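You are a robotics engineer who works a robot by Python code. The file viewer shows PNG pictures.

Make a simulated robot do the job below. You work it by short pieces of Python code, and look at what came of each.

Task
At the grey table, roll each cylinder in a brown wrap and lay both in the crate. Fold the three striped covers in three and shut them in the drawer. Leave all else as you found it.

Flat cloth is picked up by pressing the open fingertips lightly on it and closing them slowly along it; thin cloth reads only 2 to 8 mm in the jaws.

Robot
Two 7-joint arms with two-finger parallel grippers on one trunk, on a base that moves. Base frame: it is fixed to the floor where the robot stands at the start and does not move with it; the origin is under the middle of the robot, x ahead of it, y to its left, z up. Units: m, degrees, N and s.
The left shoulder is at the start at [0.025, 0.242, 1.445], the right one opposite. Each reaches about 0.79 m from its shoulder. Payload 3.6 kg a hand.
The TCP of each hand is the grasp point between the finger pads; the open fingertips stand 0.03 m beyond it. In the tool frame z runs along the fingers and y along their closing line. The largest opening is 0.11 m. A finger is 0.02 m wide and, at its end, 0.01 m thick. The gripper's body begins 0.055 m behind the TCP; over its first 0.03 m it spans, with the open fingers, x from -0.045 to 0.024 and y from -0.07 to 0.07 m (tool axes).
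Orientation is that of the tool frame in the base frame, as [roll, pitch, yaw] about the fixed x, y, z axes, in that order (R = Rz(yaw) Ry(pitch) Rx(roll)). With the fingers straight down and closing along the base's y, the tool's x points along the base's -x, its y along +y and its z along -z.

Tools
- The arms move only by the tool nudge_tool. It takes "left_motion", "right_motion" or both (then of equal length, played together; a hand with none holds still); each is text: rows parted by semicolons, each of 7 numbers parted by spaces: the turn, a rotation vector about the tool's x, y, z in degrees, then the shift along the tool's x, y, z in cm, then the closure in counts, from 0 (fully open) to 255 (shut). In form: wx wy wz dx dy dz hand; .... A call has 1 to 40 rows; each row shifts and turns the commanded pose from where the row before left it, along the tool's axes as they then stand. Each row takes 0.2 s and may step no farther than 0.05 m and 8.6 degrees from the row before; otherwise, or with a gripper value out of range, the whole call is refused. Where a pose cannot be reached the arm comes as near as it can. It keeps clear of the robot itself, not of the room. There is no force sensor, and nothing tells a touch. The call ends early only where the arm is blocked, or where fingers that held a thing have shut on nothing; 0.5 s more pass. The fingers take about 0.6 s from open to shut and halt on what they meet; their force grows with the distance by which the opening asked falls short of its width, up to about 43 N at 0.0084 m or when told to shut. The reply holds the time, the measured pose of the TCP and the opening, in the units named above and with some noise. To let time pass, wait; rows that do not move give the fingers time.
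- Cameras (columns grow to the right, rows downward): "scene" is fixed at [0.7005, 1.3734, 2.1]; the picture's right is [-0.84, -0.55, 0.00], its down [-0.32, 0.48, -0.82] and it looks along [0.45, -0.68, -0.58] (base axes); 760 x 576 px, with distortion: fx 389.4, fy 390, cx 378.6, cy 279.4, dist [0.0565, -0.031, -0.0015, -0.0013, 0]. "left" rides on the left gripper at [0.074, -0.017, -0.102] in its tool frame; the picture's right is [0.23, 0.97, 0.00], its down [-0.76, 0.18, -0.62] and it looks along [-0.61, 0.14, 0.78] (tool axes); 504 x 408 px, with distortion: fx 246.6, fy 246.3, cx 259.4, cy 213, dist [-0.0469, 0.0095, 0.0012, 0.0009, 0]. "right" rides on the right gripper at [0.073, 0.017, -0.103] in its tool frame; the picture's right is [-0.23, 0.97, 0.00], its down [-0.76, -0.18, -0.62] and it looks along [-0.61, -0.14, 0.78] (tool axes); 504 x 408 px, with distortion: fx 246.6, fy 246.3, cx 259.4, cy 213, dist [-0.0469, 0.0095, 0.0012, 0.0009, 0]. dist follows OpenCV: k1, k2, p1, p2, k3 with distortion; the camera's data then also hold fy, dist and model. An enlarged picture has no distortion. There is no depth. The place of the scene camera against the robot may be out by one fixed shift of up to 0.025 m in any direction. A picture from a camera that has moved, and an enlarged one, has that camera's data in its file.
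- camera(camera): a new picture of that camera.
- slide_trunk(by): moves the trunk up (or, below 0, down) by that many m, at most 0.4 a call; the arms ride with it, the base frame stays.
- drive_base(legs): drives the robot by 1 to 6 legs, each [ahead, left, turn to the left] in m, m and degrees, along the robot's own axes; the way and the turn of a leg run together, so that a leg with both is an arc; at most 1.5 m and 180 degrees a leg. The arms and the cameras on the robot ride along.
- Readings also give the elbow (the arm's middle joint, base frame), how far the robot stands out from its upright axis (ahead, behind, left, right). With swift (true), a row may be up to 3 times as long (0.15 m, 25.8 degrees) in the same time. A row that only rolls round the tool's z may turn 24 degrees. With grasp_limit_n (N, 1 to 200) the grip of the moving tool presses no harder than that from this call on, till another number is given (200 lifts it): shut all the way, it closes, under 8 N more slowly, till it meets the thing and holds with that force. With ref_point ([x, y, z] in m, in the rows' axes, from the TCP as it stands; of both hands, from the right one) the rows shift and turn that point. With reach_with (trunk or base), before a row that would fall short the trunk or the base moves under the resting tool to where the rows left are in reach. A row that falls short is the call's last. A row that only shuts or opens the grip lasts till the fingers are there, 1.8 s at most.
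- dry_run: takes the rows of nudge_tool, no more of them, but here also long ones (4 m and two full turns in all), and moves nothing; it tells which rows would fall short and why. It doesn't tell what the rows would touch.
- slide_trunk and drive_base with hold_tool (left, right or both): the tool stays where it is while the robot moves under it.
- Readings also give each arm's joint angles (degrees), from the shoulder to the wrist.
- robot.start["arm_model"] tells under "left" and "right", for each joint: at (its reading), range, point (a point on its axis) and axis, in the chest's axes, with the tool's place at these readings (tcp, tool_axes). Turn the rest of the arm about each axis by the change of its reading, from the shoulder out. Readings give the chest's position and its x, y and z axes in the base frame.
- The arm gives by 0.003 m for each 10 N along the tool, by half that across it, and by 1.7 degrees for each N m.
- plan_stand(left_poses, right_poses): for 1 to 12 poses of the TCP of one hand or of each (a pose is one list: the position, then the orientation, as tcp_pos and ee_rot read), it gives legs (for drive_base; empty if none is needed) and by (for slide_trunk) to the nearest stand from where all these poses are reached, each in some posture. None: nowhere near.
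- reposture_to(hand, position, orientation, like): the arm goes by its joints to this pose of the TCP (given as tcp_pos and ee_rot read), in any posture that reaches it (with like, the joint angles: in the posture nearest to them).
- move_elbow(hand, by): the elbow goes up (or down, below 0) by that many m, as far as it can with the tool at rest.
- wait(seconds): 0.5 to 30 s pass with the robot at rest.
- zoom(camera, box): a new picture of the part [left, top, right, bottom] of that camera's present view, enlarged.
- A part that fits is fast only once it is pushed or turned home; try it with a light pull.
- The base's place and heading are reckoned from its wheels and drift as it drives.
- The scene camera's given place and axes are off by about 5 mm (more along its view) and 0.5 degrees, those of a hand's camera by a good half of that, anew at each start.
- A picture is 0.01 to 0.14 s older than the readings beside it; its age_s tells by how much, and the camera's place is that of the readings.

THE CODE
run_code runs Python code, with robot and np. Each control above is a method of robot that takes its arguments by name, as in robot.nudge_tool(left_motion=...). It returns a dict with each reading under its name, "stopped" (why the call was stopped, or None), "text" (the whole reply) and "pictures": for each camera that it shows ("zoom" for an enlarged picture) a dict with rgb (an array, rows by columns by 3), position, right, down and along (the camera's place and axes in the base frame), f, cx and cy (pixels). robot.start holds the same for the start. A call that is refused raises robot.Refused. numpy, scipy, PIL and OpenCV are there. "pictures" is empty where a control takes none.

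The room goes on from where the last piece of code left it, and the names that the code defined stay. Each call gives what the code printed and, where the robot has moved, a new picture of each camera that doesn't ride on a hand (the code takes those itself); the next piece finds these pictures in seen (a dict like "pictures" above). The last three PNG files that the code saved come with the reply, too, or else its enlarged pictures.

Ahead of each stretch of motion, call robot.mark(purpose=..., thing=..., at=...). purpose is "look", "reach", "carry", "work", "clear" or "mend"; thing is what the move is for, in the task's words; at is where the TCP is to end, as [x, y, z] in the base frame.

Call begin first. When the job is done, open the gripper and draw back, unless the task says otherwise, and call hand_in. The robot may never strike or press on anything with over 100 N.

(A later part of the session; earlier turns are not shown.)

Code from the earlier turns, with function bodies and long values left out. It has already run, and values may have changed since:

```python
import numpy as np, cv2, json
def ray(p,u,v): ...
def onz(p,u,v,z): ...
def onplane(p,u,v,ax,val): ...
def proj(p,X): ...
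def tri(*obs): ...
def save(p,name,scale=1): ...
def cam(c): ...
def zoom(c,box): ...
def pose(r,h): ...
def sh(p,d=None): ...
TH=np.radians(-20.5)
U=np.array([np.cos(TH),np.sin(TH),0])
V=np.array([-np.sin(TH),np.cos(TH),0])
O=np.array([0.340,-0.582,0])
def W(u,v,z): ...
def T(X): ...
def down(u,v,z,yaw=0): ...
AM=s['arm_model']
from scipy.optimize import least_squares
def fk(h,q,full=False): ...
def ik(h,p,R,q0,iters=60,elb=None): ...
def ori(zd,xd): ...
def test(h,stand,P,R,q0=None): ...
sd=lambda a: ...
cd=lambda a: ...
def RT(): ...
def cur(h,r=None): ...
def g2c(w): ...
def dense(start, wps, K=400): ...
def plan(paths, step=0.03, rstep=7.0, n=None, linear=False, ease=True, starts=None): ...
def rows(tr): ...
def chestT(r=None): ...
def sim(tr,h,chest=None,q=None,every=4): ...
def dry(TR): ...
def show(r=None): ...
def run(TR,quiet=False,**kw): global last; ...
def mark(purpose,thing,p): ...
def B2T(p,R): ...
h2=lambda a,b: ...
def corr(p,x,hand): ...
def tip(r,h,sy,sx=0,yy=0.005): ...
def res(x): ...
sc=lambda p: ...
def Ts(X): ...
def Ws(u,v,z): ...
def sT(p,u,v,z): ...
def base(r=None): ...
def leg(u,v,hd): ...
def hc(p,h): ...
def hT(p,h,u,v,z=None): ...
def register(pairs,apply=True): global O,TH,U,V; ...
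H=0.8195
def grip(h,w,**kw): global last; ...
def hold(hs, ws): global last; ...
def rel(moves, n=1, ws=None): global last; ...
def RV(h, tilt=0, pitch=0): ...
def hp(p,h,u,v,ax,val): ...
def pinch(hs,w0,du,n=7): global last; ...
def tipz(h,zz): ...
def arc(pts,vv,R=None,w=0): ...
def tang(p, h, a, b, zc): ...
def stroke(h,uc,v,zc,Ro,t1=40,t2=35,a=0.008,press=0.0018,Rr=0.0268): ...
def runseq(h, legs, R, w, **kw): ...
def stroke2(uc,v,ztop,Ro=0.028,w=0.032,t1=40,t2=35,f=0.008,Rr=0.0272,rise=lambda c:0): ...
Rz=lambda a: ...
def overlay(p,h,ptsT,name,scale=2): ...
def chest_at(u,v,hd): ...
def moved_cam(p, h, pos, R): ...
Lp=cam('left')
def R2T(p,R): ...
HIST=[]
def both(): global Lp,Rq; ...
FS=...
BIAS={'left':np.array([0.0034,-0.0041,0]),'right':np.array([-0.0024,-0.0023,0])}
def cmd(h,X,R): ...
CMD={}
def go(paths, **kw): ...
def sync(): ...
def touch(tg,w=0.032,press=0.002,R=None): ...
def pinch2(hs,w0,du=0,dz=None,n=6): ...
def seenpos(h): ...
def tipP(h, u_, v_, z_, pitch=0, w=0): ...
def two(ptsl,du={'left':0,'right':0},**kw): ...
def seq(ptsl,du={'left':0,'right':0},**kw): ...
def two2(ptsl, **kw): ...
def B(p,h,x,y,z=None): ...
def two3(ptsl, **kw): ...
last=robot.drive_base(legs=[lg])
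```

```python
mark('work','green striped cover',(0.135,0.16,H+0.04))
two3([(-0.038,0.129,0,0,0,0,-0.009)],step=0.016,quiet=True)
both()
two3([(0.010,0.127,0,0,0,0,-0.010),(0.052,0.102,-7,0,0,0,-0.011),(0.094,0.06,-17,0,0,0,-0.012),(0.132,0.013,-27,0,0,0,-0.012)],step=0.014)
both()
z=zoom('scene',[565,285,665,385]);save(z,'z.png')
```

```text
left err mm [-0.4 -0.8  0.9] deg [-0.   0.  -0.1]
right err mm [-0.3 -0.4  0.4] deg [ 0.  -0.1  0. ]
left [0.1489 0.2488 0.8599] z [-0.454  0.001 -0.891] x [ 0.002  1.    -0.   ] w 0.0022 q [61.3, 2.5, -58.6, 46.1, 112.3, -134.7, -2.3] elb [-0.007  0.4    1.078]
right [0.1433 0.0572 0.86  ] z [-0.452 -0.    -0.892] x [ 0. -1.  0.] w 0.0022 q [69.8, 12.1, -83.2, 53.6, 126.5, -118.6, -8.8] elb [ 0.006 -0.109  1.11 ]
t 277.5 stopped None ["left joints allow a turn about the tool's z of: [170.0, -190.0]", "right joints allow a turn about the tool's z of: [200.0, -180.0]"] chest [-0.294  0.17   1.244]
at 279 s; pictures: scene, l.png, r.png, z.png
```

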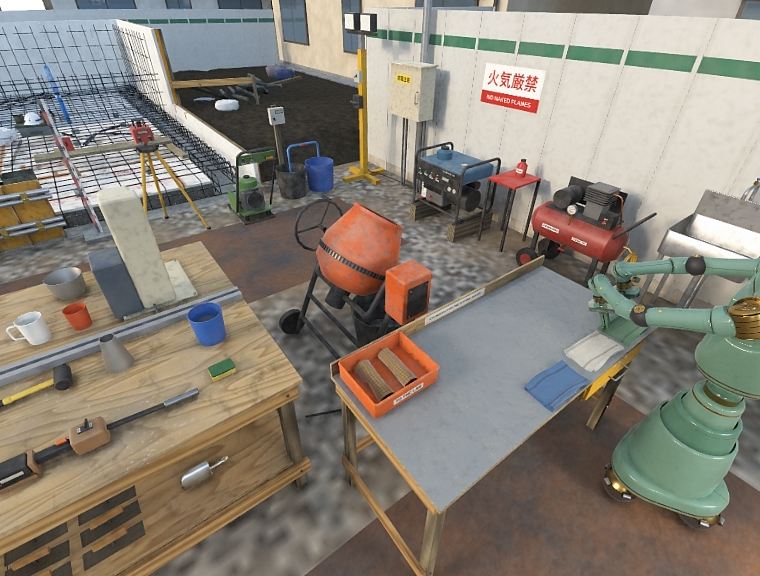

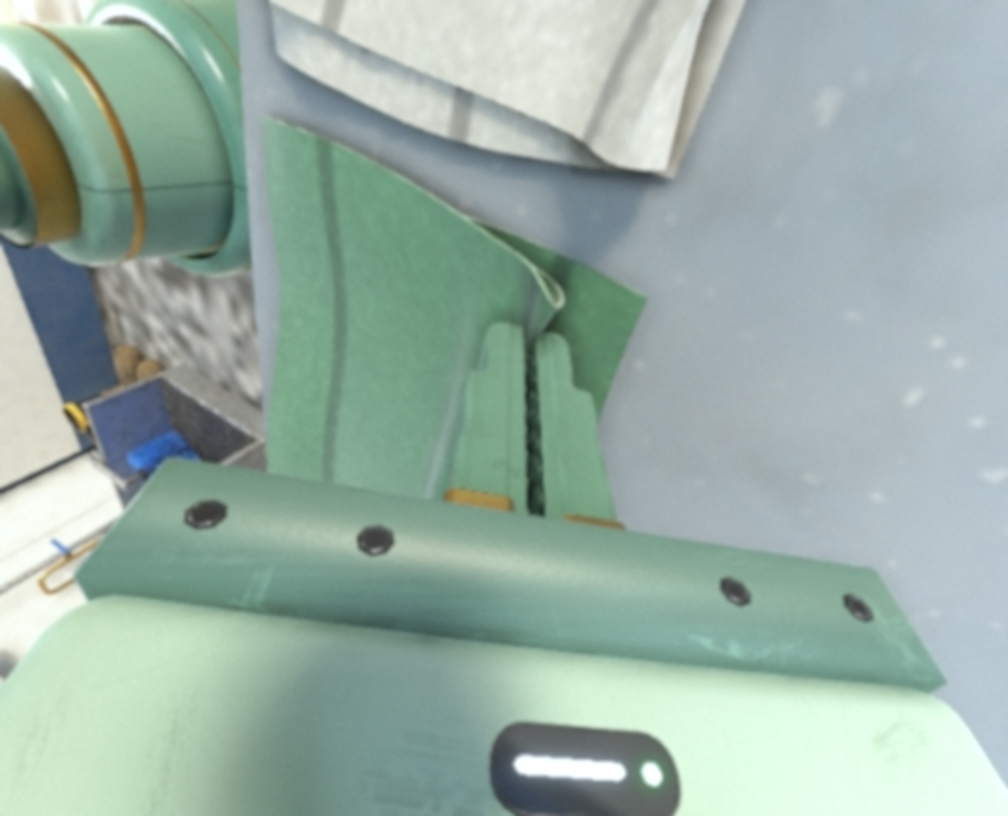

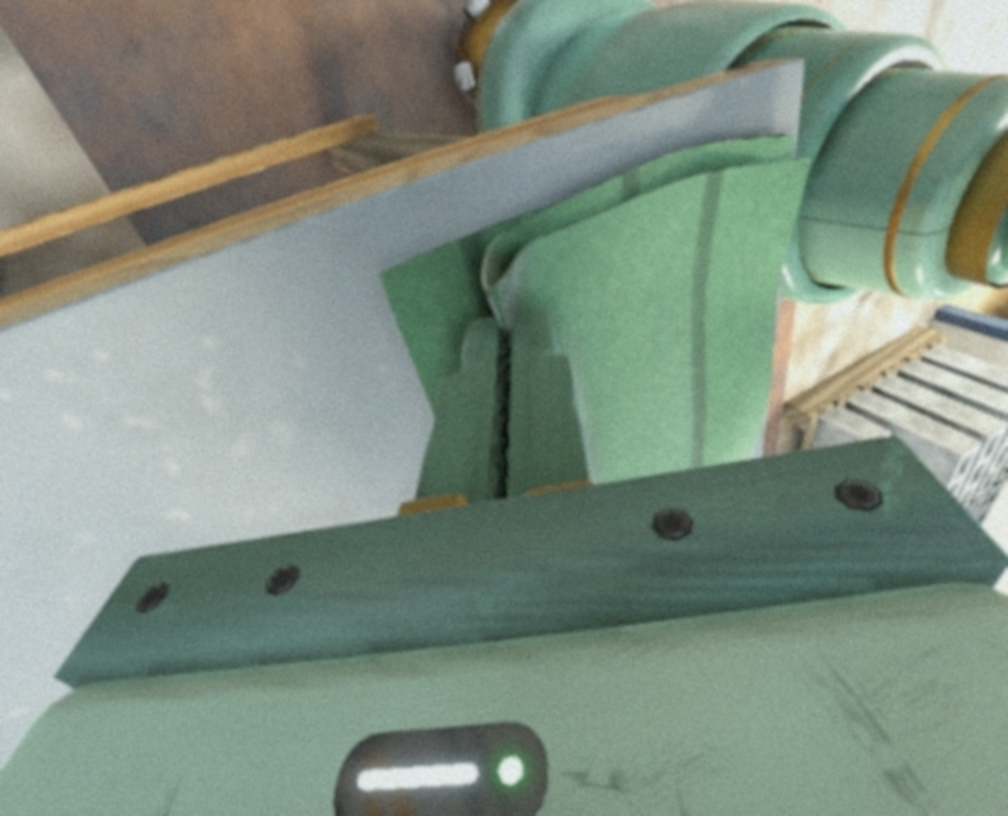

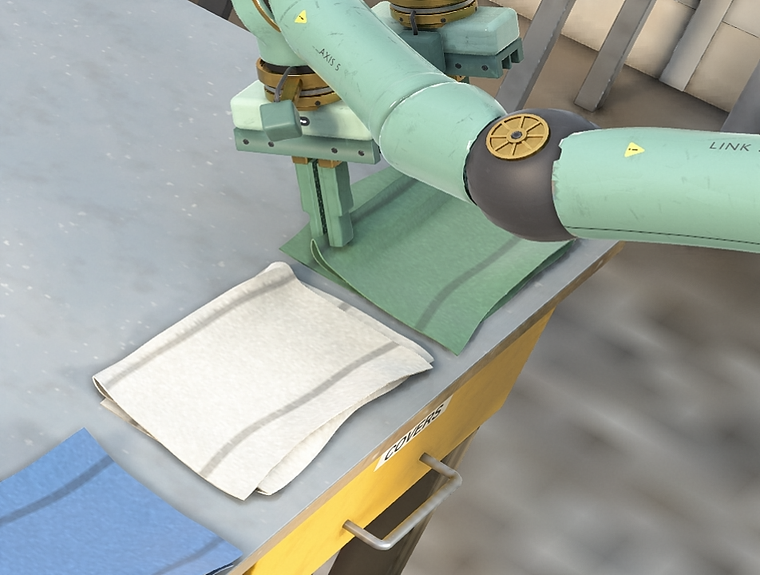

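```python
print('L top',hT(Lp,'l',*h2(264,116),H+0.007).round(3),'bottom far',hT(Lp,'l',*h2(647,298)).round(3))
print('R top',hT(Rq,'r',*h2(808,158),H+0.008).round(3),'fold',hT(Rq,'r',*h2(793,136),H+0.006).round(3),'bottom far',hT(Rq,'r',*h2(381,273)).round(3),'corner',hT(Rq,'r',*h2(803,62)).round(3))
```

```text
L top [0.019 0.291 0.826] bottom far [0.158 0.279 0.82 ]
R top [0.003 0.042 0.828] fold [0.009 0.034 0.826] bottom far [0.159 0.028 0.82 ] corner [-0.     0.013  0.82 ]
at 279 s; pictures: none, as the robot has not moved
```

```python
for h in ('left',):
    p_,R_,pts,ax=fk(h,last[h+'_joint angles'],True);print((pts).round(3),p_.round(3),np.linalg.norm(pts[5]-p_),AM[h]['range'])
print(chestT())
def trial(h,poses,stand,q=None):
    ch=chest_at(*stand);q=last[h+'_joint angles'] if q is None else q
    for p_,R_,w_ in poses:
        q,e,er,el=ik(h,ch[1].T@(p_-ch[0]),ch[1].T@R_,q,iters=40)
        pp,RR,pts,ax=fk(h,q,True);wr=ch[0]+ch[1]@pts[5]-[stand[0],stand[1],0]
        print('  ',h,p_.round(2),q.round(0),round(e,4),'wrist',wr.round(2),'elb',(ch[0]+ch[1]@el-[stand[0],stand[1],0]).round(2))
    return q
for st in [(-0.62,0.14,0),(-0.68,0.14,0)]:
    print(st)
    q=trial('left',[tipP('left',-0.1,0.28,0.03,20),tipP('left',-0.015,0.345,-0.118,60),tipP('left',-0.17,0.345,-0.118,60),tipP('left',-0.32,0.345,-0.118,60),tipP('left',0.0,0.26,0,60),tipP('left',-0.04,0.42,0,40),tipP('left',-0.18,0.42,-0.135,35)],st)
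    q=trial('right',[tipP('right',-0.1,0.06,0.03,20),tipP('right',0.0,0.06,0,60),tipP('right',-0.04,0.22,0,40),tipP('right',-0.18,0.22,-0.135,35)],st)
```

```text
[[ 0.02   0.174  0.   ]
 [ 0.02   0.242  0.   ]
 [ 0.102  0.246 -0.045]
 [ 0.301  0.231 -0.137]
 [ 0.389  0.195 -0.157]
 [ 0.548  0.081 -0.16 ]
 [ 0.528  0.081 -0.212]] [ 0.479  0.081 -0.338] 0.19002342497560282 [[-66.0, 170.0], [-23.0, 147.0], [-147.0, 147.0], [2.0, 144.0], [-164.0, 164.0], [-164.0, 164.0], [-172.0, 172.0]]
(array([-0.294 ,  0.1703,  1.2445]), array([[ 0.9949,  0.0036,  0.1009],
       [-0.0035,  1.    , -0.0005],
       [-0.101 ,  0.0001,  0.9949]]))
(-0.62, 0.14, 0)
   left [-0.11  0.28  0.88] [  49.   28.  -61.   97.   66. -103.   -2.] 0.0 wrist [0.45 0.14 1.06] elb [0.27 0.36 1.04]
   left [-0.04  0.34  0.72] [ 32.  19. -57.  56. -34. -33.  15.] 0.0 wrist [0.42 0.2  0.82] elb [0.21 0.32 0.98]
   left [-0.19  0.34  0.72] [  8.  31. -55.  88. -37. -50.  19.] 0.0 wrist [0.26 0.2  0.82] elb [0.09 0.38 0.96]
   left [-0.34  0.34  0.72] [-11.  37. -57. 100. -52. -62.  33.] 0.0 wrist [0.11 0.2  0.82] elb [-0.    0.41  0.98]
   left [-0.02  0.26  0.84] [ 33.  16. -52.  79.  -6. -57.  -8.] 0.0 wrist [0.43 0.12 0.93] elb [0.22 0.31 0.98]
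   left [-0.06  0.42  0.85] [ 35.  41. -48.  92.  38. -64. -27.] 0.0 wrist [0.44 0.28 0.99] elb [0.2  0.43 1.03]
   left [-0.19  0.42  0.71] [ 14.  42. -50.  93.  16. -52. -17.] 0.0 wrist [0.32 0.28 0.87] elb [0.11 0.43 1.  ]
   right [-0.11  0.06  0.88] [ 65.  23. -84.  92.  71. -93.  10.] 0.0 wrist [ 0.44 -0.08  1.05] elb [ 0.32 -0.34  1.09]
   right [-0.03  0.06  0.83] [ 52.  17. -84.  75.   4. -67.  21.] 0.0 wrist [ 0.43 -0.08  0.93] elb [ 0.28 -0.31  1.03]
   right [-0.06  0.22  0.84] [ 56.  -9. -79.  55.  31. -78.   8.] 0.0 wrist [0.44 0.08 0.99] elb [ 0.29 -0.17  1.05]
   right [-0.2   0.22  0.71] [ 37.  -9. -85.  55.  16. -75.  18.] 0.0 wrist [0.31 0.08 0.86] elb [ 0.22 -0.17  0.98]
(-0.68, 0.14, 0)
   left [-0.11  0.28  0.88] [ 55.  22. -59.  80.  65. -96. -13.] 0.0 wrist [0.51 0.14 1.06] elb [0.29 0.33 1.06]
   left [-0.04  0.34  0.72] [ 42.   6. -48.  26. -64. -17.  29.] 0.0 wrist [0.48 0.2  0.82] elb [0.26 0.25 1.  ]
   left [-0.19  0.34  0.72] [ 11.  23. -42.  78. -37. -38.   4.] 0.0 wrist [0.32 0.2  0.82] elb [0.11 0.34 0.95]
   left [-0.34  0.34  0.72] [-12.  29. -42.  97. -52. -46.  17.] 0.0 wrist [0.17 0.2  0.82] elb [-0.01  0.37  0.97]
   left [-0.02  0.26  0.84] [ 40.   9. -47.  62.  -9. -46. -16.] 0.0 wrist [0.49 0.12 0.93] elb [0.25 0.27 1.  ]
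   left [-0.06  0.42  0.85] [ 42.  32. -45.  76.  40. -60. -39.] 0.0 wrist [0.5  0.28 0.99] elb [0.24 0.39 1.03]
   left [-0.19  0.42  0.71] [ 21.  35. -47.  82.  23. -50. -29.] 0.0 wrist [0.38 0.28 0.87] elb [0.15 0.4  0.99]
   right [-0.11  0.06  0.88] [ 67.  17. -81.  76.  71. -87.  -3.] 0.0 wrist [ 0.5  -0.08  1.05] elb [ 0.33 -0.31  1.1 ]
   right [-0.03  0.06  0.83] [ 55.  10. -81.  56.   1. -53.  14.] 0.0 wrist [ 0.49 -0.08  0.93] elb [ 0.3  -0.27  1.04]
   right [-0.06  0.22  0.84] [ 63. -23. -78.  19.  31. -54.  -9.] 0.0045 wrist [0.5  0.07 0.98] elb [ 0.29 -0.1   1.1 ]
   right [-0.2   0.22  0.71] [ 43. -16. -83.  36.  17. -61.  10.] 0.0 wrist [0.37 0.08 0.86] elb [ 0.24 -0.13  1.01]
at 279 s; pictures: none, as the robot has not moved
```

```python
mark('clear','green striped cover',(0.16,0.16,H+0.08))
two3([(0.132-0.012*cd(27)+0.004,0.013+0.012*sd(27),-27,0.028,0,0,-0.012)],n=4,ease=False,quiet=True)
two3([(0.15,0.026,-17,0.032,0,0,-0.012),(0.168,0.06,0,0.034,0,0,-0.008)],step=0.014,quiet=True)
both()
Lg,Rg=Lp,Rq
mark('reach','drawer',(-0.1,0.26,H+0.09))
last=robot.drive_base(legs=[leg(-0.60,0.172,0)]);sync();show();print(base())
both()
z=zoom('scene',[565,295,665,395]);save(z,'z.png')
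```

```text
left [-0.095   0.2541  0.9128] z [-0.     0.002 -1.   ] x [-0.002  1.     0.002] w 0.0341 q [58.5, 14.9, -59.2, 81.2, 94.9, -125.3, 6.9] elb [-0.284  0.468  1.068]
right [-0.101   0.0619  0.91  ] z [-0. -0. -1.] x [ 0.004 -1.     0.   ] w 0.0344 q [72.3, 24.1, -82.1, 84.9, 101.8, -104.4, 2.5] elb [-0.266 -0.172  1.129]
t 283.6 stopped None [] chest [-0.562  0.171  1.245]
(np.float64(-0.5954122288629915), np.float64(0.16839256116374712), np.float64(-0.18843367763999197))
at 284 s; pictures: scene, l.png, r.png, z.png
```

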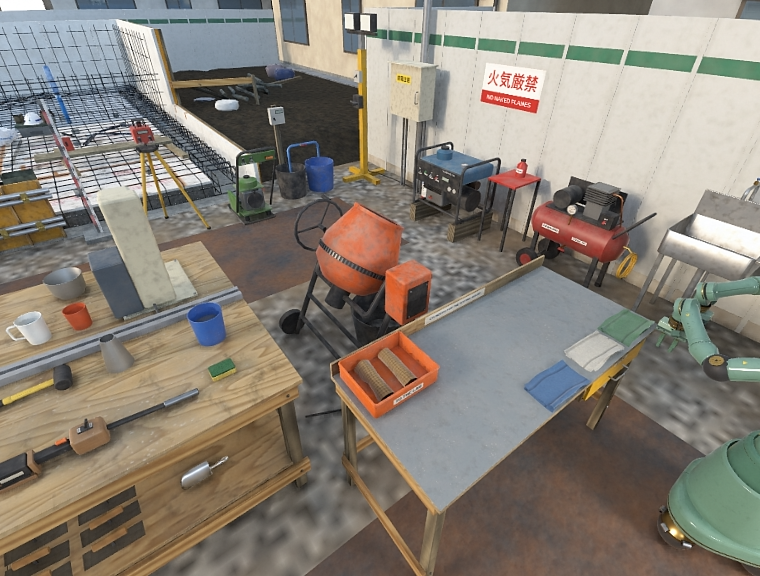

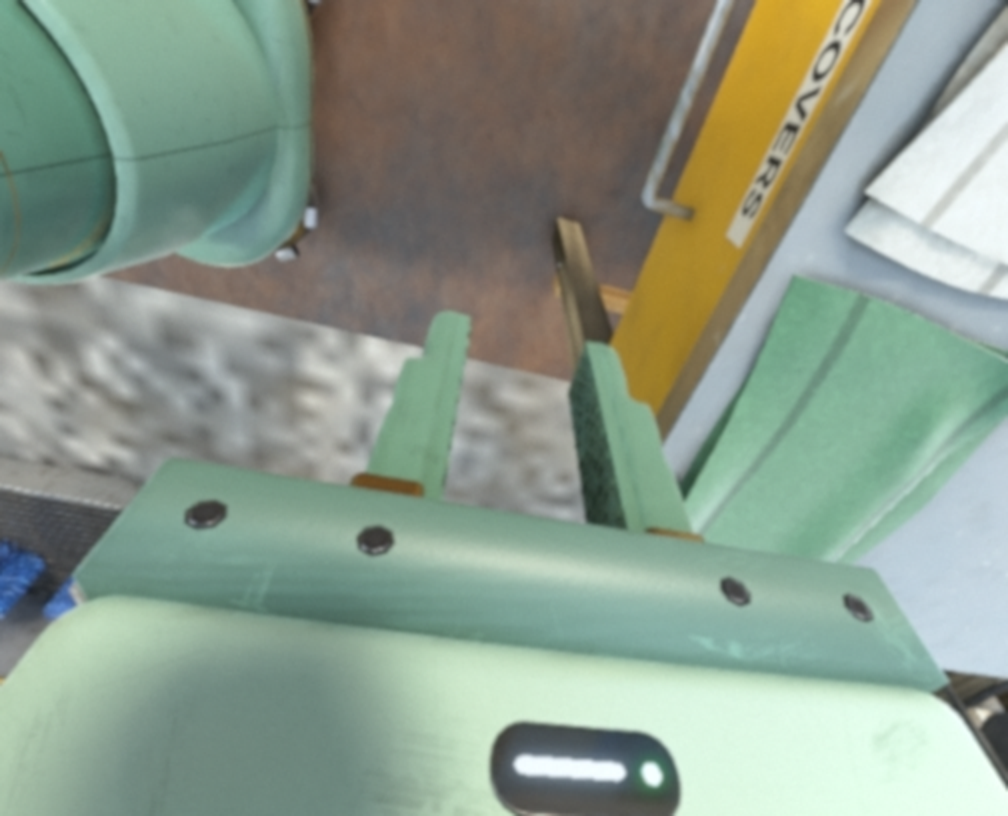

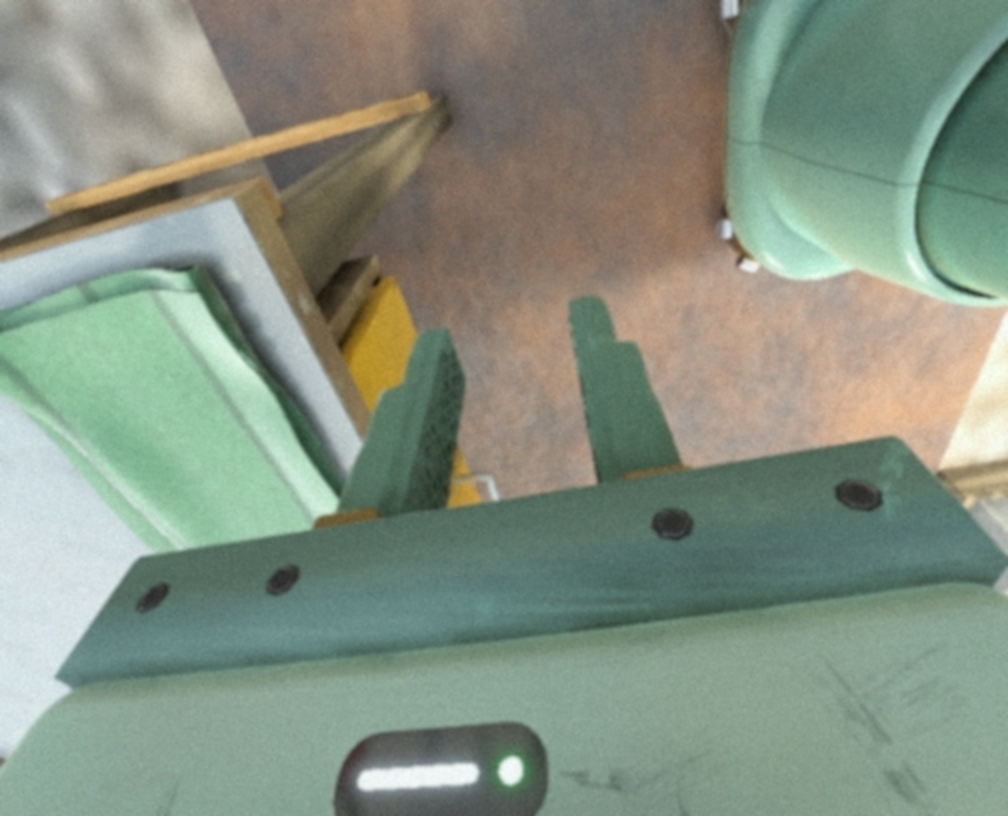

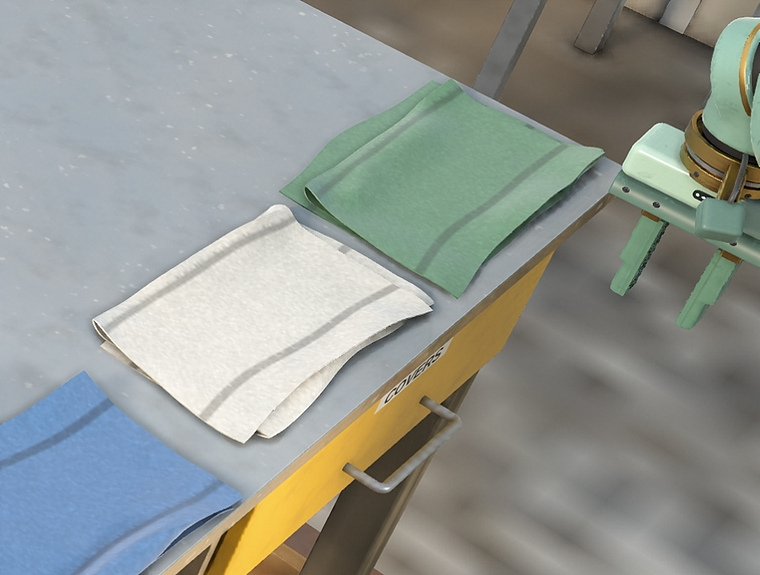

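```python
print(hT(Rq,'r',*h2(233,197)).round(3),FS['cornerR'].round(3),hT(Lp,'l',*h2(846,232),H+0.004).round(3),hT(Lp,'l',*h2(865,191),H+0.006).round(3),hT(Lp,'l',*h2(795,276),H+0.006).round(3))
register([(np.array([0,0.012,H]),B(Rq,'r',233,197)),(np.array([0.021,0.306,H]),B(Lp,'l',846,232,H+0.004)),(np.array([0.016,0.322,H]),B(Lp,'l',865,191,H+0.006)),(np.array([0.019,0.291,H]),B(Lp,'l',795,276,H+0.006))]);sync();print(base())
print('edge',hT(Lp,'l',*h2(915,3)).round(3),hT(Lp,'l',*h2(667,437)).round(3),hT(Rq,'r',*h2(358,435)).round(3))
print('post base',hp(Lp,'l',*h2(690,213),0,0.003).round(3))
for zz in (0.70,0.708,0.716):print(zz,hT(Lp,'l',*h2(650,200),zz).round(3),hT(Lp,'l',*h2(724,5),zz).round(3),hT(Rq,'r',*h2(489,480),zz).round(3),sT(z,459,420,zz).round(3),sT(z,386,489,zz).round(3),sT(z,424,400,zz).round(3),sT(z,346,467,zz).round(3))
print('green R',hT(Rq,'r',*h2(203,265),H+0.005).round(3),hT(Rq,'r',*h2(199,291),H+0.008).round(3))
print(BIAS)
```

```text
[-0.004  0.012  0.82 ] [-0.001  0.012  0.82 ] [0.014 0.307 0.824] [0.011 0.321 0.826] [0.004 0.287 0.826]
th -19.222742551359563 o [ 0.3388 -0.5848] res mm [[0.6, 1.0], [2.2, 1.6], [3.9, 0.2], [-6.7, -2.9]]
(np.float64(-0.5885319101691086), np.float64(0.17878534019973236), np.float64(-1.077257448640438))
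edge [0.006 0.373 0.82 ] [-0.002  0.196  0.82 ] [0.005 0.131 0.82 ]
post base [0.003 0.28  0.716]
0.7 [-0.017  0.279  0.7  ] [-0.015  0.374  0.7  ] [-0.013  0.29   0.7  ] [-0.024  0.268  0.7  ] [-0.026  0.387  0.7  ] [0.004 0.269 0.7  ] [0.005 0.39  0.7  ]
0.708 [-0.02   0.28   0.708] [-0.018  0.373  0.708] [-0.015  0.283  0.708] [-0.026  0.278  0.708] [-0.028  0.396  0.708] [0.002 0.279 0.708] [0.002 0.399 0.708]
0.716 [-0.022  0.282  0.716] [-0.02   0.372  0.716] [-0.018  0.275  0.716] [-0.027  0.287  0.716] [-0.029  0.405  0.716] [-0.     0.289  0.716] [0.    0.408 0.716]
green R [0.024 0.032 0.824] [0.03  0.04  0.828]
{'left': array([ 0.0034, -0.0041,  0.    ]), 'right': array([-0.0024, -0.0023,  0.    ])}
at 284 s; pictures: none, as the robot has not moved
```

```python
def reg2(pts,edge,wp=0.6):
    global O,U,V,TH
    def rs(x):
        c,s=np.cos(x[2]),np.sin(x[2]);f=lambda b:np.array([[c,s],[-s,c]])@(b[:2]-x[:2])
        return np.r_[np.concatenate([wp*(f(b)-np.array(a)[:2]) for a,b in pts]),[f(b)[0] for b in edge]]
    r=least_squares(rs,[O[0],O[1],TH]);x=r.x
    print('th',np.degrees(x[2]).round(2),'o',x[:2].round(4),'res',(r.fun*1000).round(1).tolist())
    TH=x[2];O=np.r_[x[:2],0];U=np.array([np.cos(TH),np.sin(TH),0]);V=np.array([-np.sin(TH),np.cos(TH),0]);sync();print(np.round(base(),3))
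reg2([((0,0.012),B(Rq,'r',233,197)),((0.021,0.306),B(Lp,'l',846,232,H+0.004)),((0.016,0.322),B(Lp,'l',865,191,H+0.006))],[B(Lp,'l',915,3),B(Lp,'l',667,437),B(Rq,'r',358,435),B(Rq,'r',233,197),B(Lp,'l',790,230)])
print('post base',hp(Lp,'l',*h2(690,213),0,0.003).round(3))
for zz in (0.70,0.708,0.716):print(zz,hT(Lp,'l',*h2(650,200),zz).round(3),hT(Lp,'l',*h2(724,5),zz).round(3),hT(Rq,'r',*h2(489,480),zz).round(3))
print('green',hT(Lp,'l',*h2(795,276),H+0.006).round(3),hT(Rq,'r',*h2(203,265),H+0.005).round(3),hT(Rq,'r',*h2(199,291),H+0.008).round(3))
```

```text
th -19.86 o [ 0.3396 -0.5839] res [0.0, -0.0, -1.0, 0.4, -0.1, -0.4, 1.2, -4.2, 3.0, 0.0, 0.6]
[-0.591  0.171 -0.441]
post base [0.003 0.278 0.706]
0.7 [-0.021  0.278  0.7  ] [-0.02   0.372  0.7  ] [-0.016  0.289  0.7  ]
0.708 [-0.023  0.279  0.708] [-0.022  0.371  0.708] [-0.019  0.282  0.708]
0.716 [-0.026  0.28   0.716] [-0.025  0.37   0.716] [-0.021  0.274  0.716]
green [0.009 0.287 0.826] [0.023 0.031 0.824] [0.029 0.039 0.828]
at 284 s; pictures: none, as the robot has not moved
```

```python
mark('reach','drawer',(-0.04,0.34,0.718))
go({'left':[tipP('left',-0.085,0.30,-0.01,28,0.032),tipP('left',-0.065,0.338,-0.083,58,0.032),tipP('left',-0.045,0.34,-0.099,60,0.032)]},step=0.03)
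both()
zl=zoom('left',[190,60,370,240]);save(zl,'zl.png',2)
```

```text
left err mm [ 1.9  0.2 -1.2] deg [ 0.1 -0.  -0. ]
left [-0.0671  0.3368  0.7395] z [ 0.866  0.    -0.5  ] x [0.001 1.    0.002] w 0.0313 q [30.5, 25.2, -69.8, 74.6, -22.3, -53.4, 21.4] elb [-0.4    0.523  0.98 ]
right [-0.0945  0.0626  0.9088] z [-0.003 -0.002 -1.   ] x [-0.001 -1.     0.002] w 0.0344 q [72.4, 24.0, -82.0, 84.8, 101.9, -104.4, 2.4] elb [-0.263 -0.171  1.129]
t 286.6 stopped None ["left joints allow a turn about the tool's z of: [250.0, -180.0]"] chest [-0.554  0.174  1.245]
at 287 s; pictures: scene, l.png, r.png, zl.png
```

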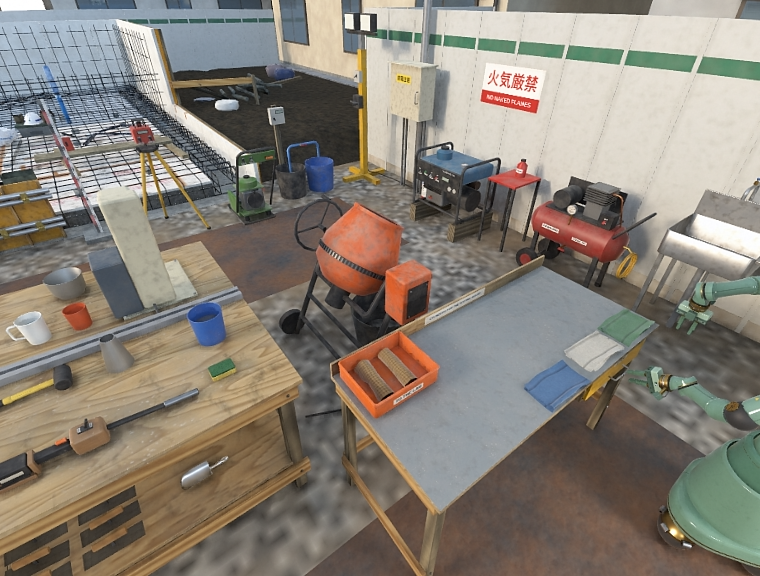

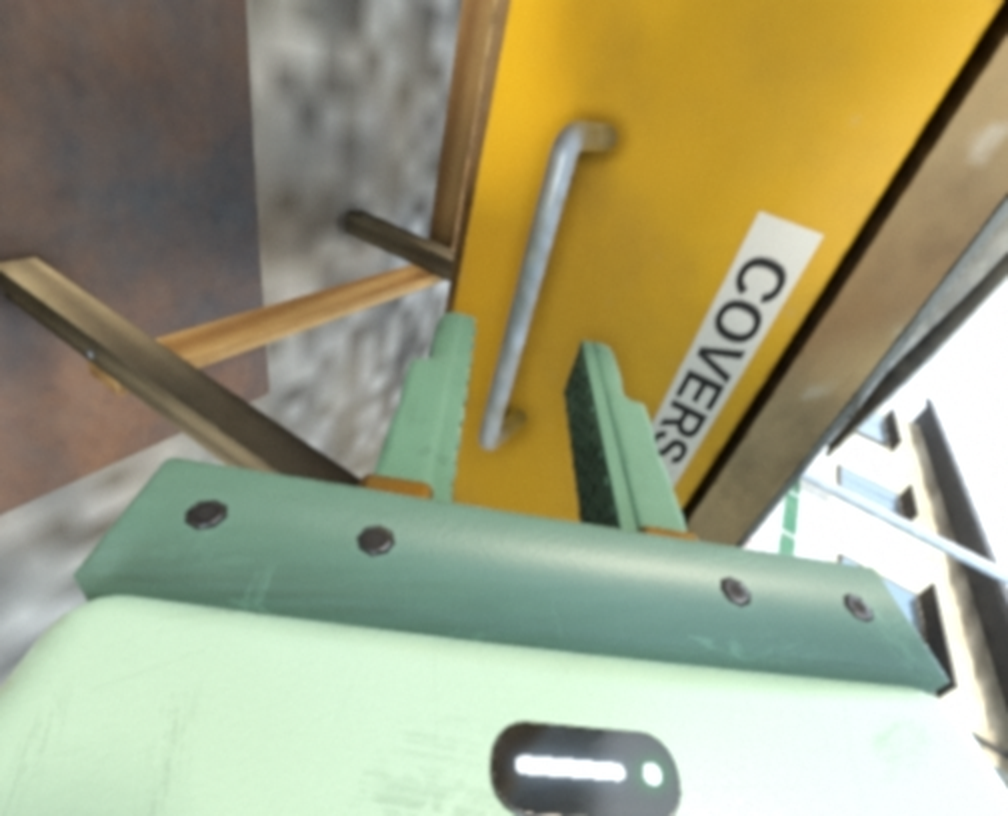

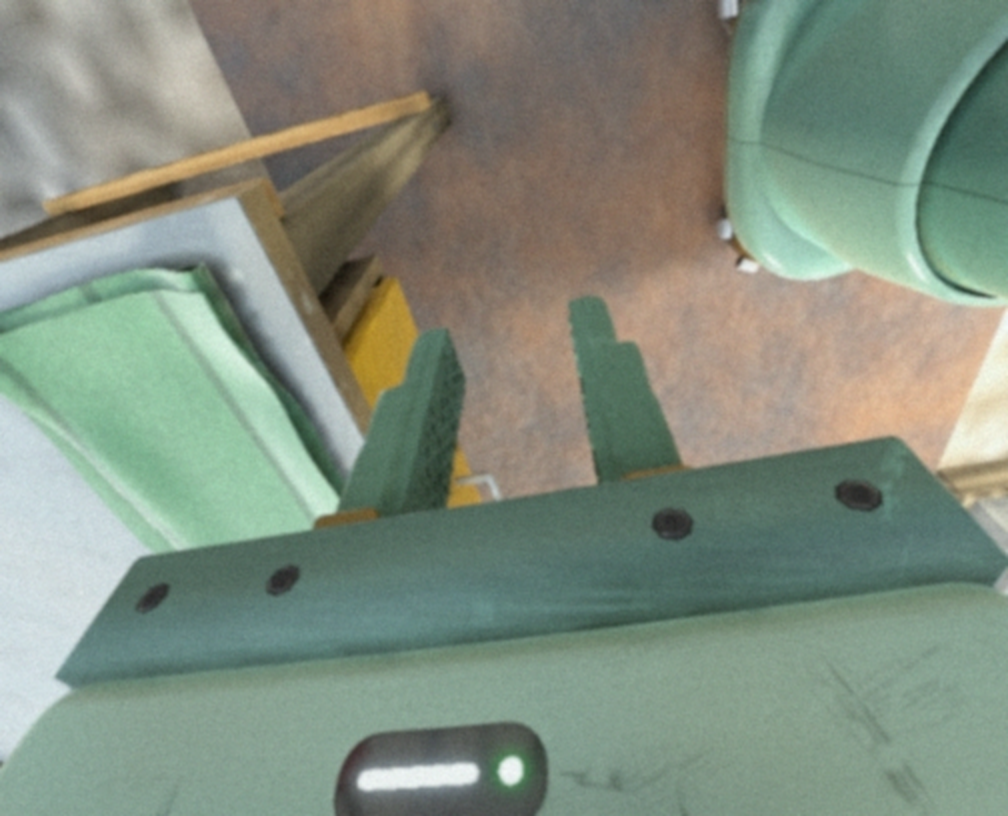

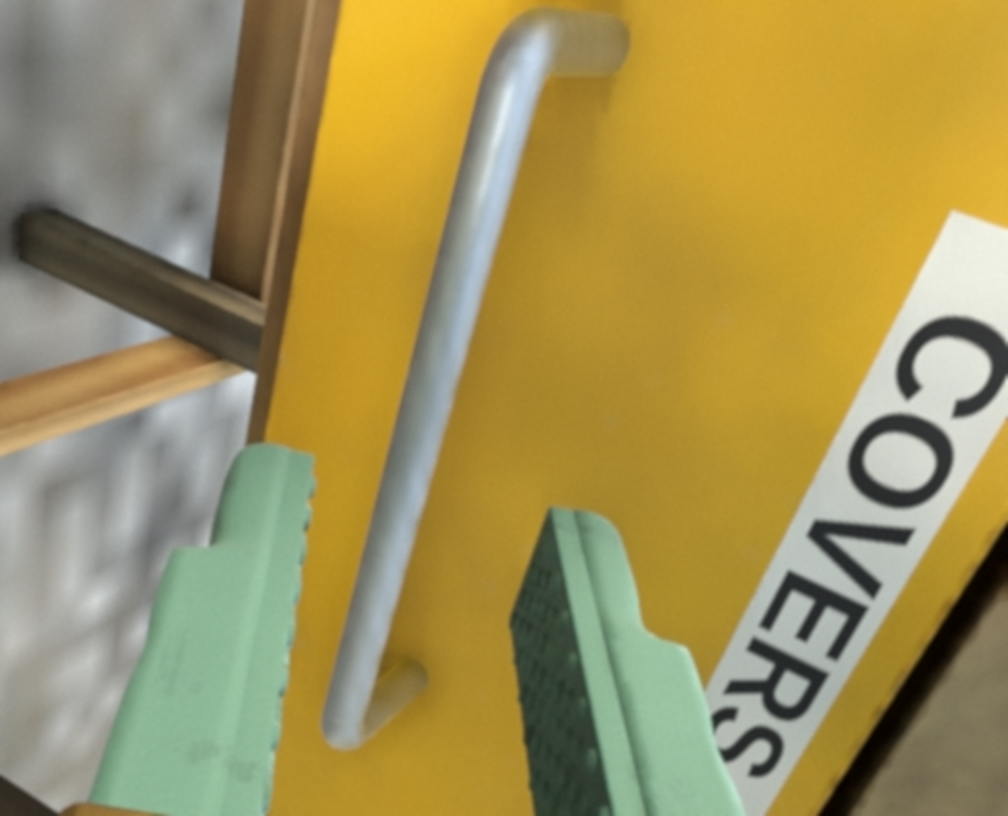

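```python
def tri2(obs):
    A=np.zeros((3,3));b=np.zeros(3)
    for p_,h,x,y in obs:
        o,d=ray(hc(p_,h),*h2(x,y));d=d/np.linalg.norm(d);M=np.eye(3)-np.outer(d,d);A+=M;b+=M@o
    return T(np.linalg.solve(A,b))
L0=HIST[-2][0]
print('bend',tri2([(L0,'l',651,201),(Lp,'l',490,440)]).round(4),'base',tri2([(L0,'l',690,213),(Lp,'l',517,419)]).round(4),'label',tri2([(L0,'l',741,246),(Lp,'l',676,482)]).round(4))
for uu in (-0.022,-0.026,-0.03):print(uu,hp(Lp,'l',*h2(570,137),0,uu).round(4),hp(Lp,'l',*h2(490,440),0,uu).round(4))
for uu in (0,0.003,0.006):print(uu,hp(Lp,'l',*h2(608,136),0,uu).round(4),hp(Lp,'l',*h2(517,419),0,uu).round(4))
p_,R_=cur('left');print('tips',(seenpos('left')+0.03*R_[:,2]).round(4))
print('front top',hp(Lp,'l',*h2(1000,3),0,0.003).round(3),hp(Lp,'l',*h2(690,500),0,0.003).round(3),'table underside',hp(Lp,'l',*h2(1005,30),0,0.0).round(3),hp(Lp,'l',*h2(692,520),0,0.0).round(3),'table top',hp(Lp,'l',*h2(1005,200),0,0.0).round(3),hp(Lp,'l',*h2(742,542),0,0.0).round(3))
```

```text
bend [-0.0198  0.2798  0.7047] base [0.0047 0.2784 0.7047] label [0.0079 0.2851 0.7787]
-0.022 [-0.022   0.3978  0.7074] [-0.022   0.2852  0.7066]
-0.026 [-0.026   0.3982  0.7092] [-0.026   0.2888  0.7084]
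-0.03 [-0.03    0.3987  0.7109] [-0.03    0.2925  0.7102]
0 [0.     0.3987 0.71  ] [0.     0.2841 0.707 ]
0.003 [0.003  0.3984 0.7089] [0.003  0.2817 0.7059]
0.006 [0.006  0.3981 0.7078] [0.006  0.2793 0.7047]
tips [-0.0431  0.3403  0.721 ]
front top [0.003 0.447 0.786] [0.003 0.288 0.787] table underside [0.    0.442 0.79 ] [0.    0.282 0.791] table top [0.    0.414 0.81 ] [-0.     0.285  0.811]
at 287 s; pictures: none, as the robot has not moved
```

```python
go({'left':[tipP('left',-0.0135,0.34,-0.1185,60,0.027)]},step=0.012,quiet=True)
go({'left':[tipP('left',-0.0135,0.34,-0.1185,60,0.0)]},n=2,ease=False)
mark('work','drawer',(-0.2,0.34,0.718))
go({'left':[tipP('left',-0.0135-0.16,0.34,-0.1185,60,0.0)]},step=0.014)
both()
z=zoom('scene',[565,310,685,430]);save(z,'z.png')
```

```text
left err mm [ 1.4 -0.7 -1.6] deg [ 0.2  0.2 -0.1]
left [-0.036   0.3359  0.7196] z [ 0.864 -0.    -0.503] x [0.002 1.    0.003] w 0.0077 q [34.2, 19.6, -70.5, 61.0, -27.0, -45.6, 24.0] elb [-0.38   0.493  0.981]
right [-0.0943  0.0625  0.9087] z [-0.003  0.    -1.   ] x [-0.001 -1.     0.   ] w 0.0344 q [72.4, 24.0, -82.0, 84.8, 102.0, -104.4, 2.4] elb [-0.263 -0.171  1.129]
t 289.8 stopped None ["left joints allow a turn about the tool's z of: [250.0, -190.0]"] chest [-0.554  0.174  1.245]
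left err mm [8.  4.3 0.4] deg [ 0.4 -0.7  0.3]
left [-0.1894  0.3409  0.7216] z [ 0.872  0.007 -0.489] x [-0.005  1.     0.007] w 0.0077 q [14.8, 31.2, -70.1, 89.0, -32.4, -65.1, 30.4] elb [-0.478  0.554  0.967]
right [-0.0938  0.0631  0.9085] z [-0.005 -0.002 -1.   ] x [-0.001 -1.     0.002] w 0.0344 q [72.4, 24.0, -82.0, 84.8, 101.9, -104.4, 2.4] elb [-0.263 -0.171  1.129]
t 293.0 stopped None ["left joints allow a turn about the tool's z of: [260.0, -200.0]"] chest [-0.553  0.175  1.244]
at 293 s; pictures: scene, l.png, r.png, z.png
```

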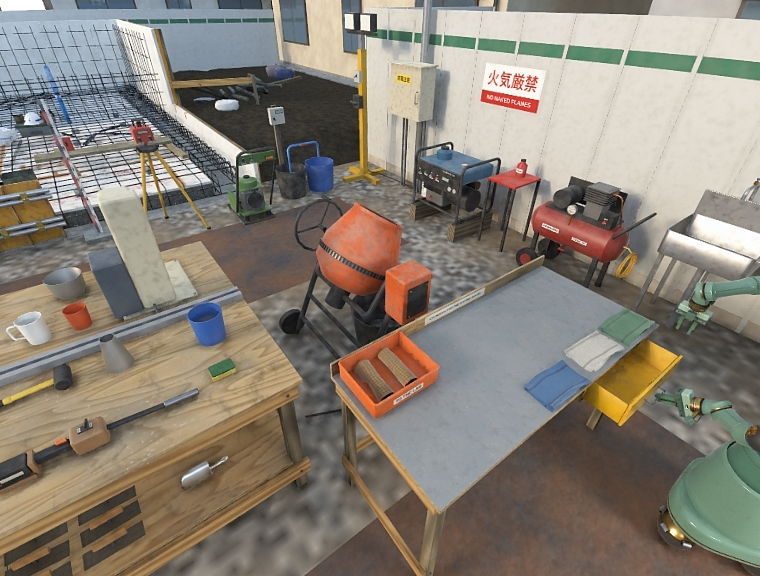

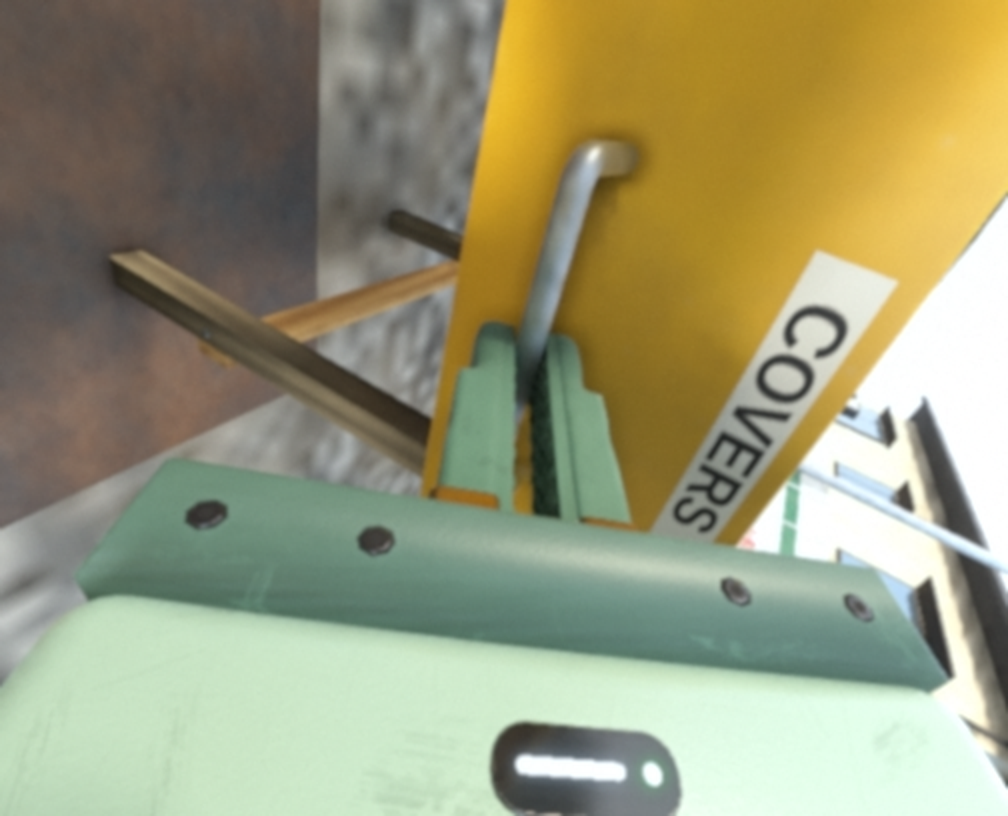

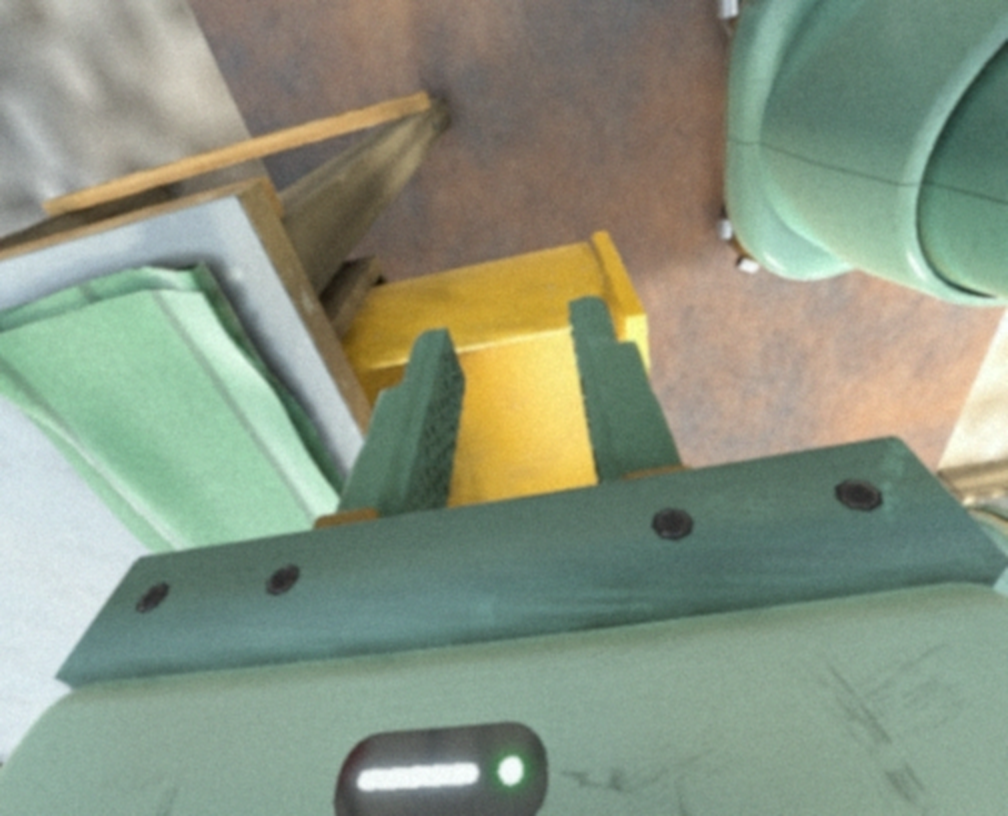

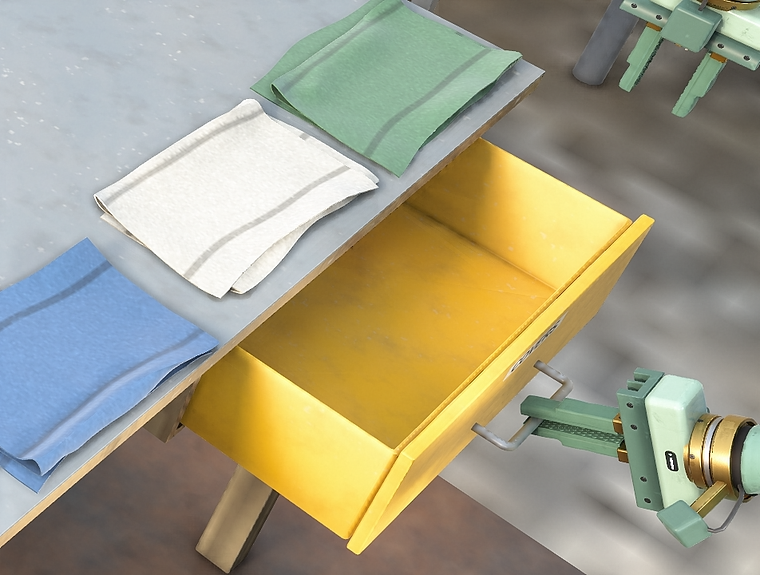

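```python
def pull(d,n):
    p_,R_,w_=CMD['left'];p0=cur('left')[0]
    go({'left':[(p_+np.array([-d,0.02*d,0]),R_,0)]},n=n,ease=False,quiet=True,grasp_limit_n=28,check=False)
    p1=cur('left')[0];e=p1-CMD['left'][0]
    print('moved',(p1-p0).round(4),'lag',(e*1000).round(1),'w',last['left_opening'] if 'left_opening' in last else '',last['stopped'])
    return e[0]
p_,R_,w_=CMD['left'];CMD['left']=(p_,R_,w_)
print([k for k in last if 'left' in k])
e=pull(0.012,2)
```

```text
['left_tcp_pos', 'left_ee_rot', 'left_width', 'left_joint angles', 'left_elbow', "left joints allow a turn about the tool's z of", 'trunk travel left (down, up)']
moved [-0.0121 -0.      0.0003] lag [7.9 4.1 0.7] w  None
at 294 s; pictures: scene
```

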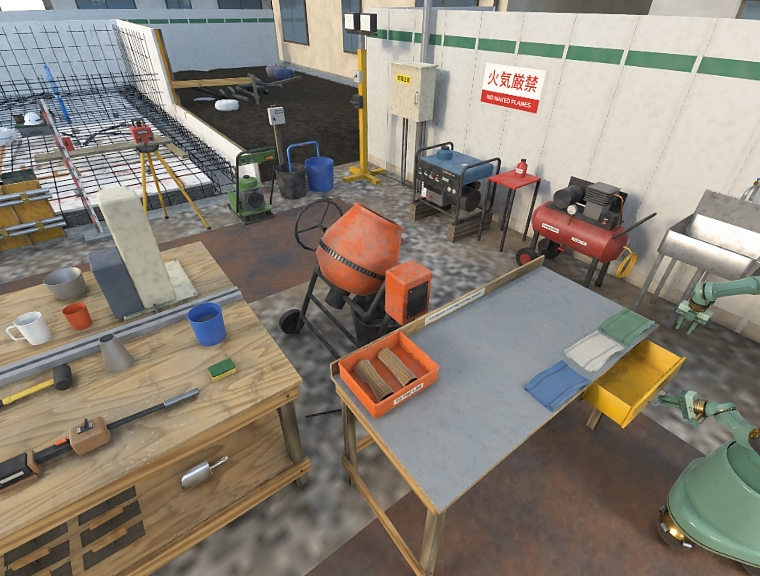

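```python
mark('work','drawer',(-0.34,0.34,0.718))
for d,n in [(0.05,5),(0.03,3),(0.03,3),(0.03,3)]:
    e=pull(d,n)
    if e>0.0115 or last['stopped']:break
show()
both()
z=zoom('scene',[565,320,705,450]);save(z,'z.png')
```

```text
moved [-0.0499  0.0014  0.    ] lag [8.  4.5 0.7] w  None
moved [-0.0298  0.0008  0.0004] lag [8.3 4.7 1.1] w  None
moved [-0.0301  0.0007  0.0001] lag [8.1 4.9 1.2] w  None
moved [-0.0304  0.0007 -0.0001] lag [7.7 5.  1.1] w  None
left [-0.3417  0.3446  0.7223] z [ 0.874  0.017 -0.486] x [-0.013  1.     0.01 ] w 0.0077 q [-2.9, 35.7, -73.7, 98.8, -44.5, -79.4, 41.9] elb [-0.564  0.575  0.975]
right [-0.094   0.0633  0.9088] z [-0.005 -0.002 -1.   ] x [-0.001 -1.     0.002] w 0.0344 q [72.3, 24.0, -82.0, 84.7, 101.9, -104.4, 2.4] elb [-0.263 -0.171  1.129]
t 298.0 stopped None ["left joints allow a turn about the tool's z of: [270.0, -150.0]"] chest [-0.553  0.175  1.245]
at 298 s; pictures: scene, l.png, r.png, z.png
```

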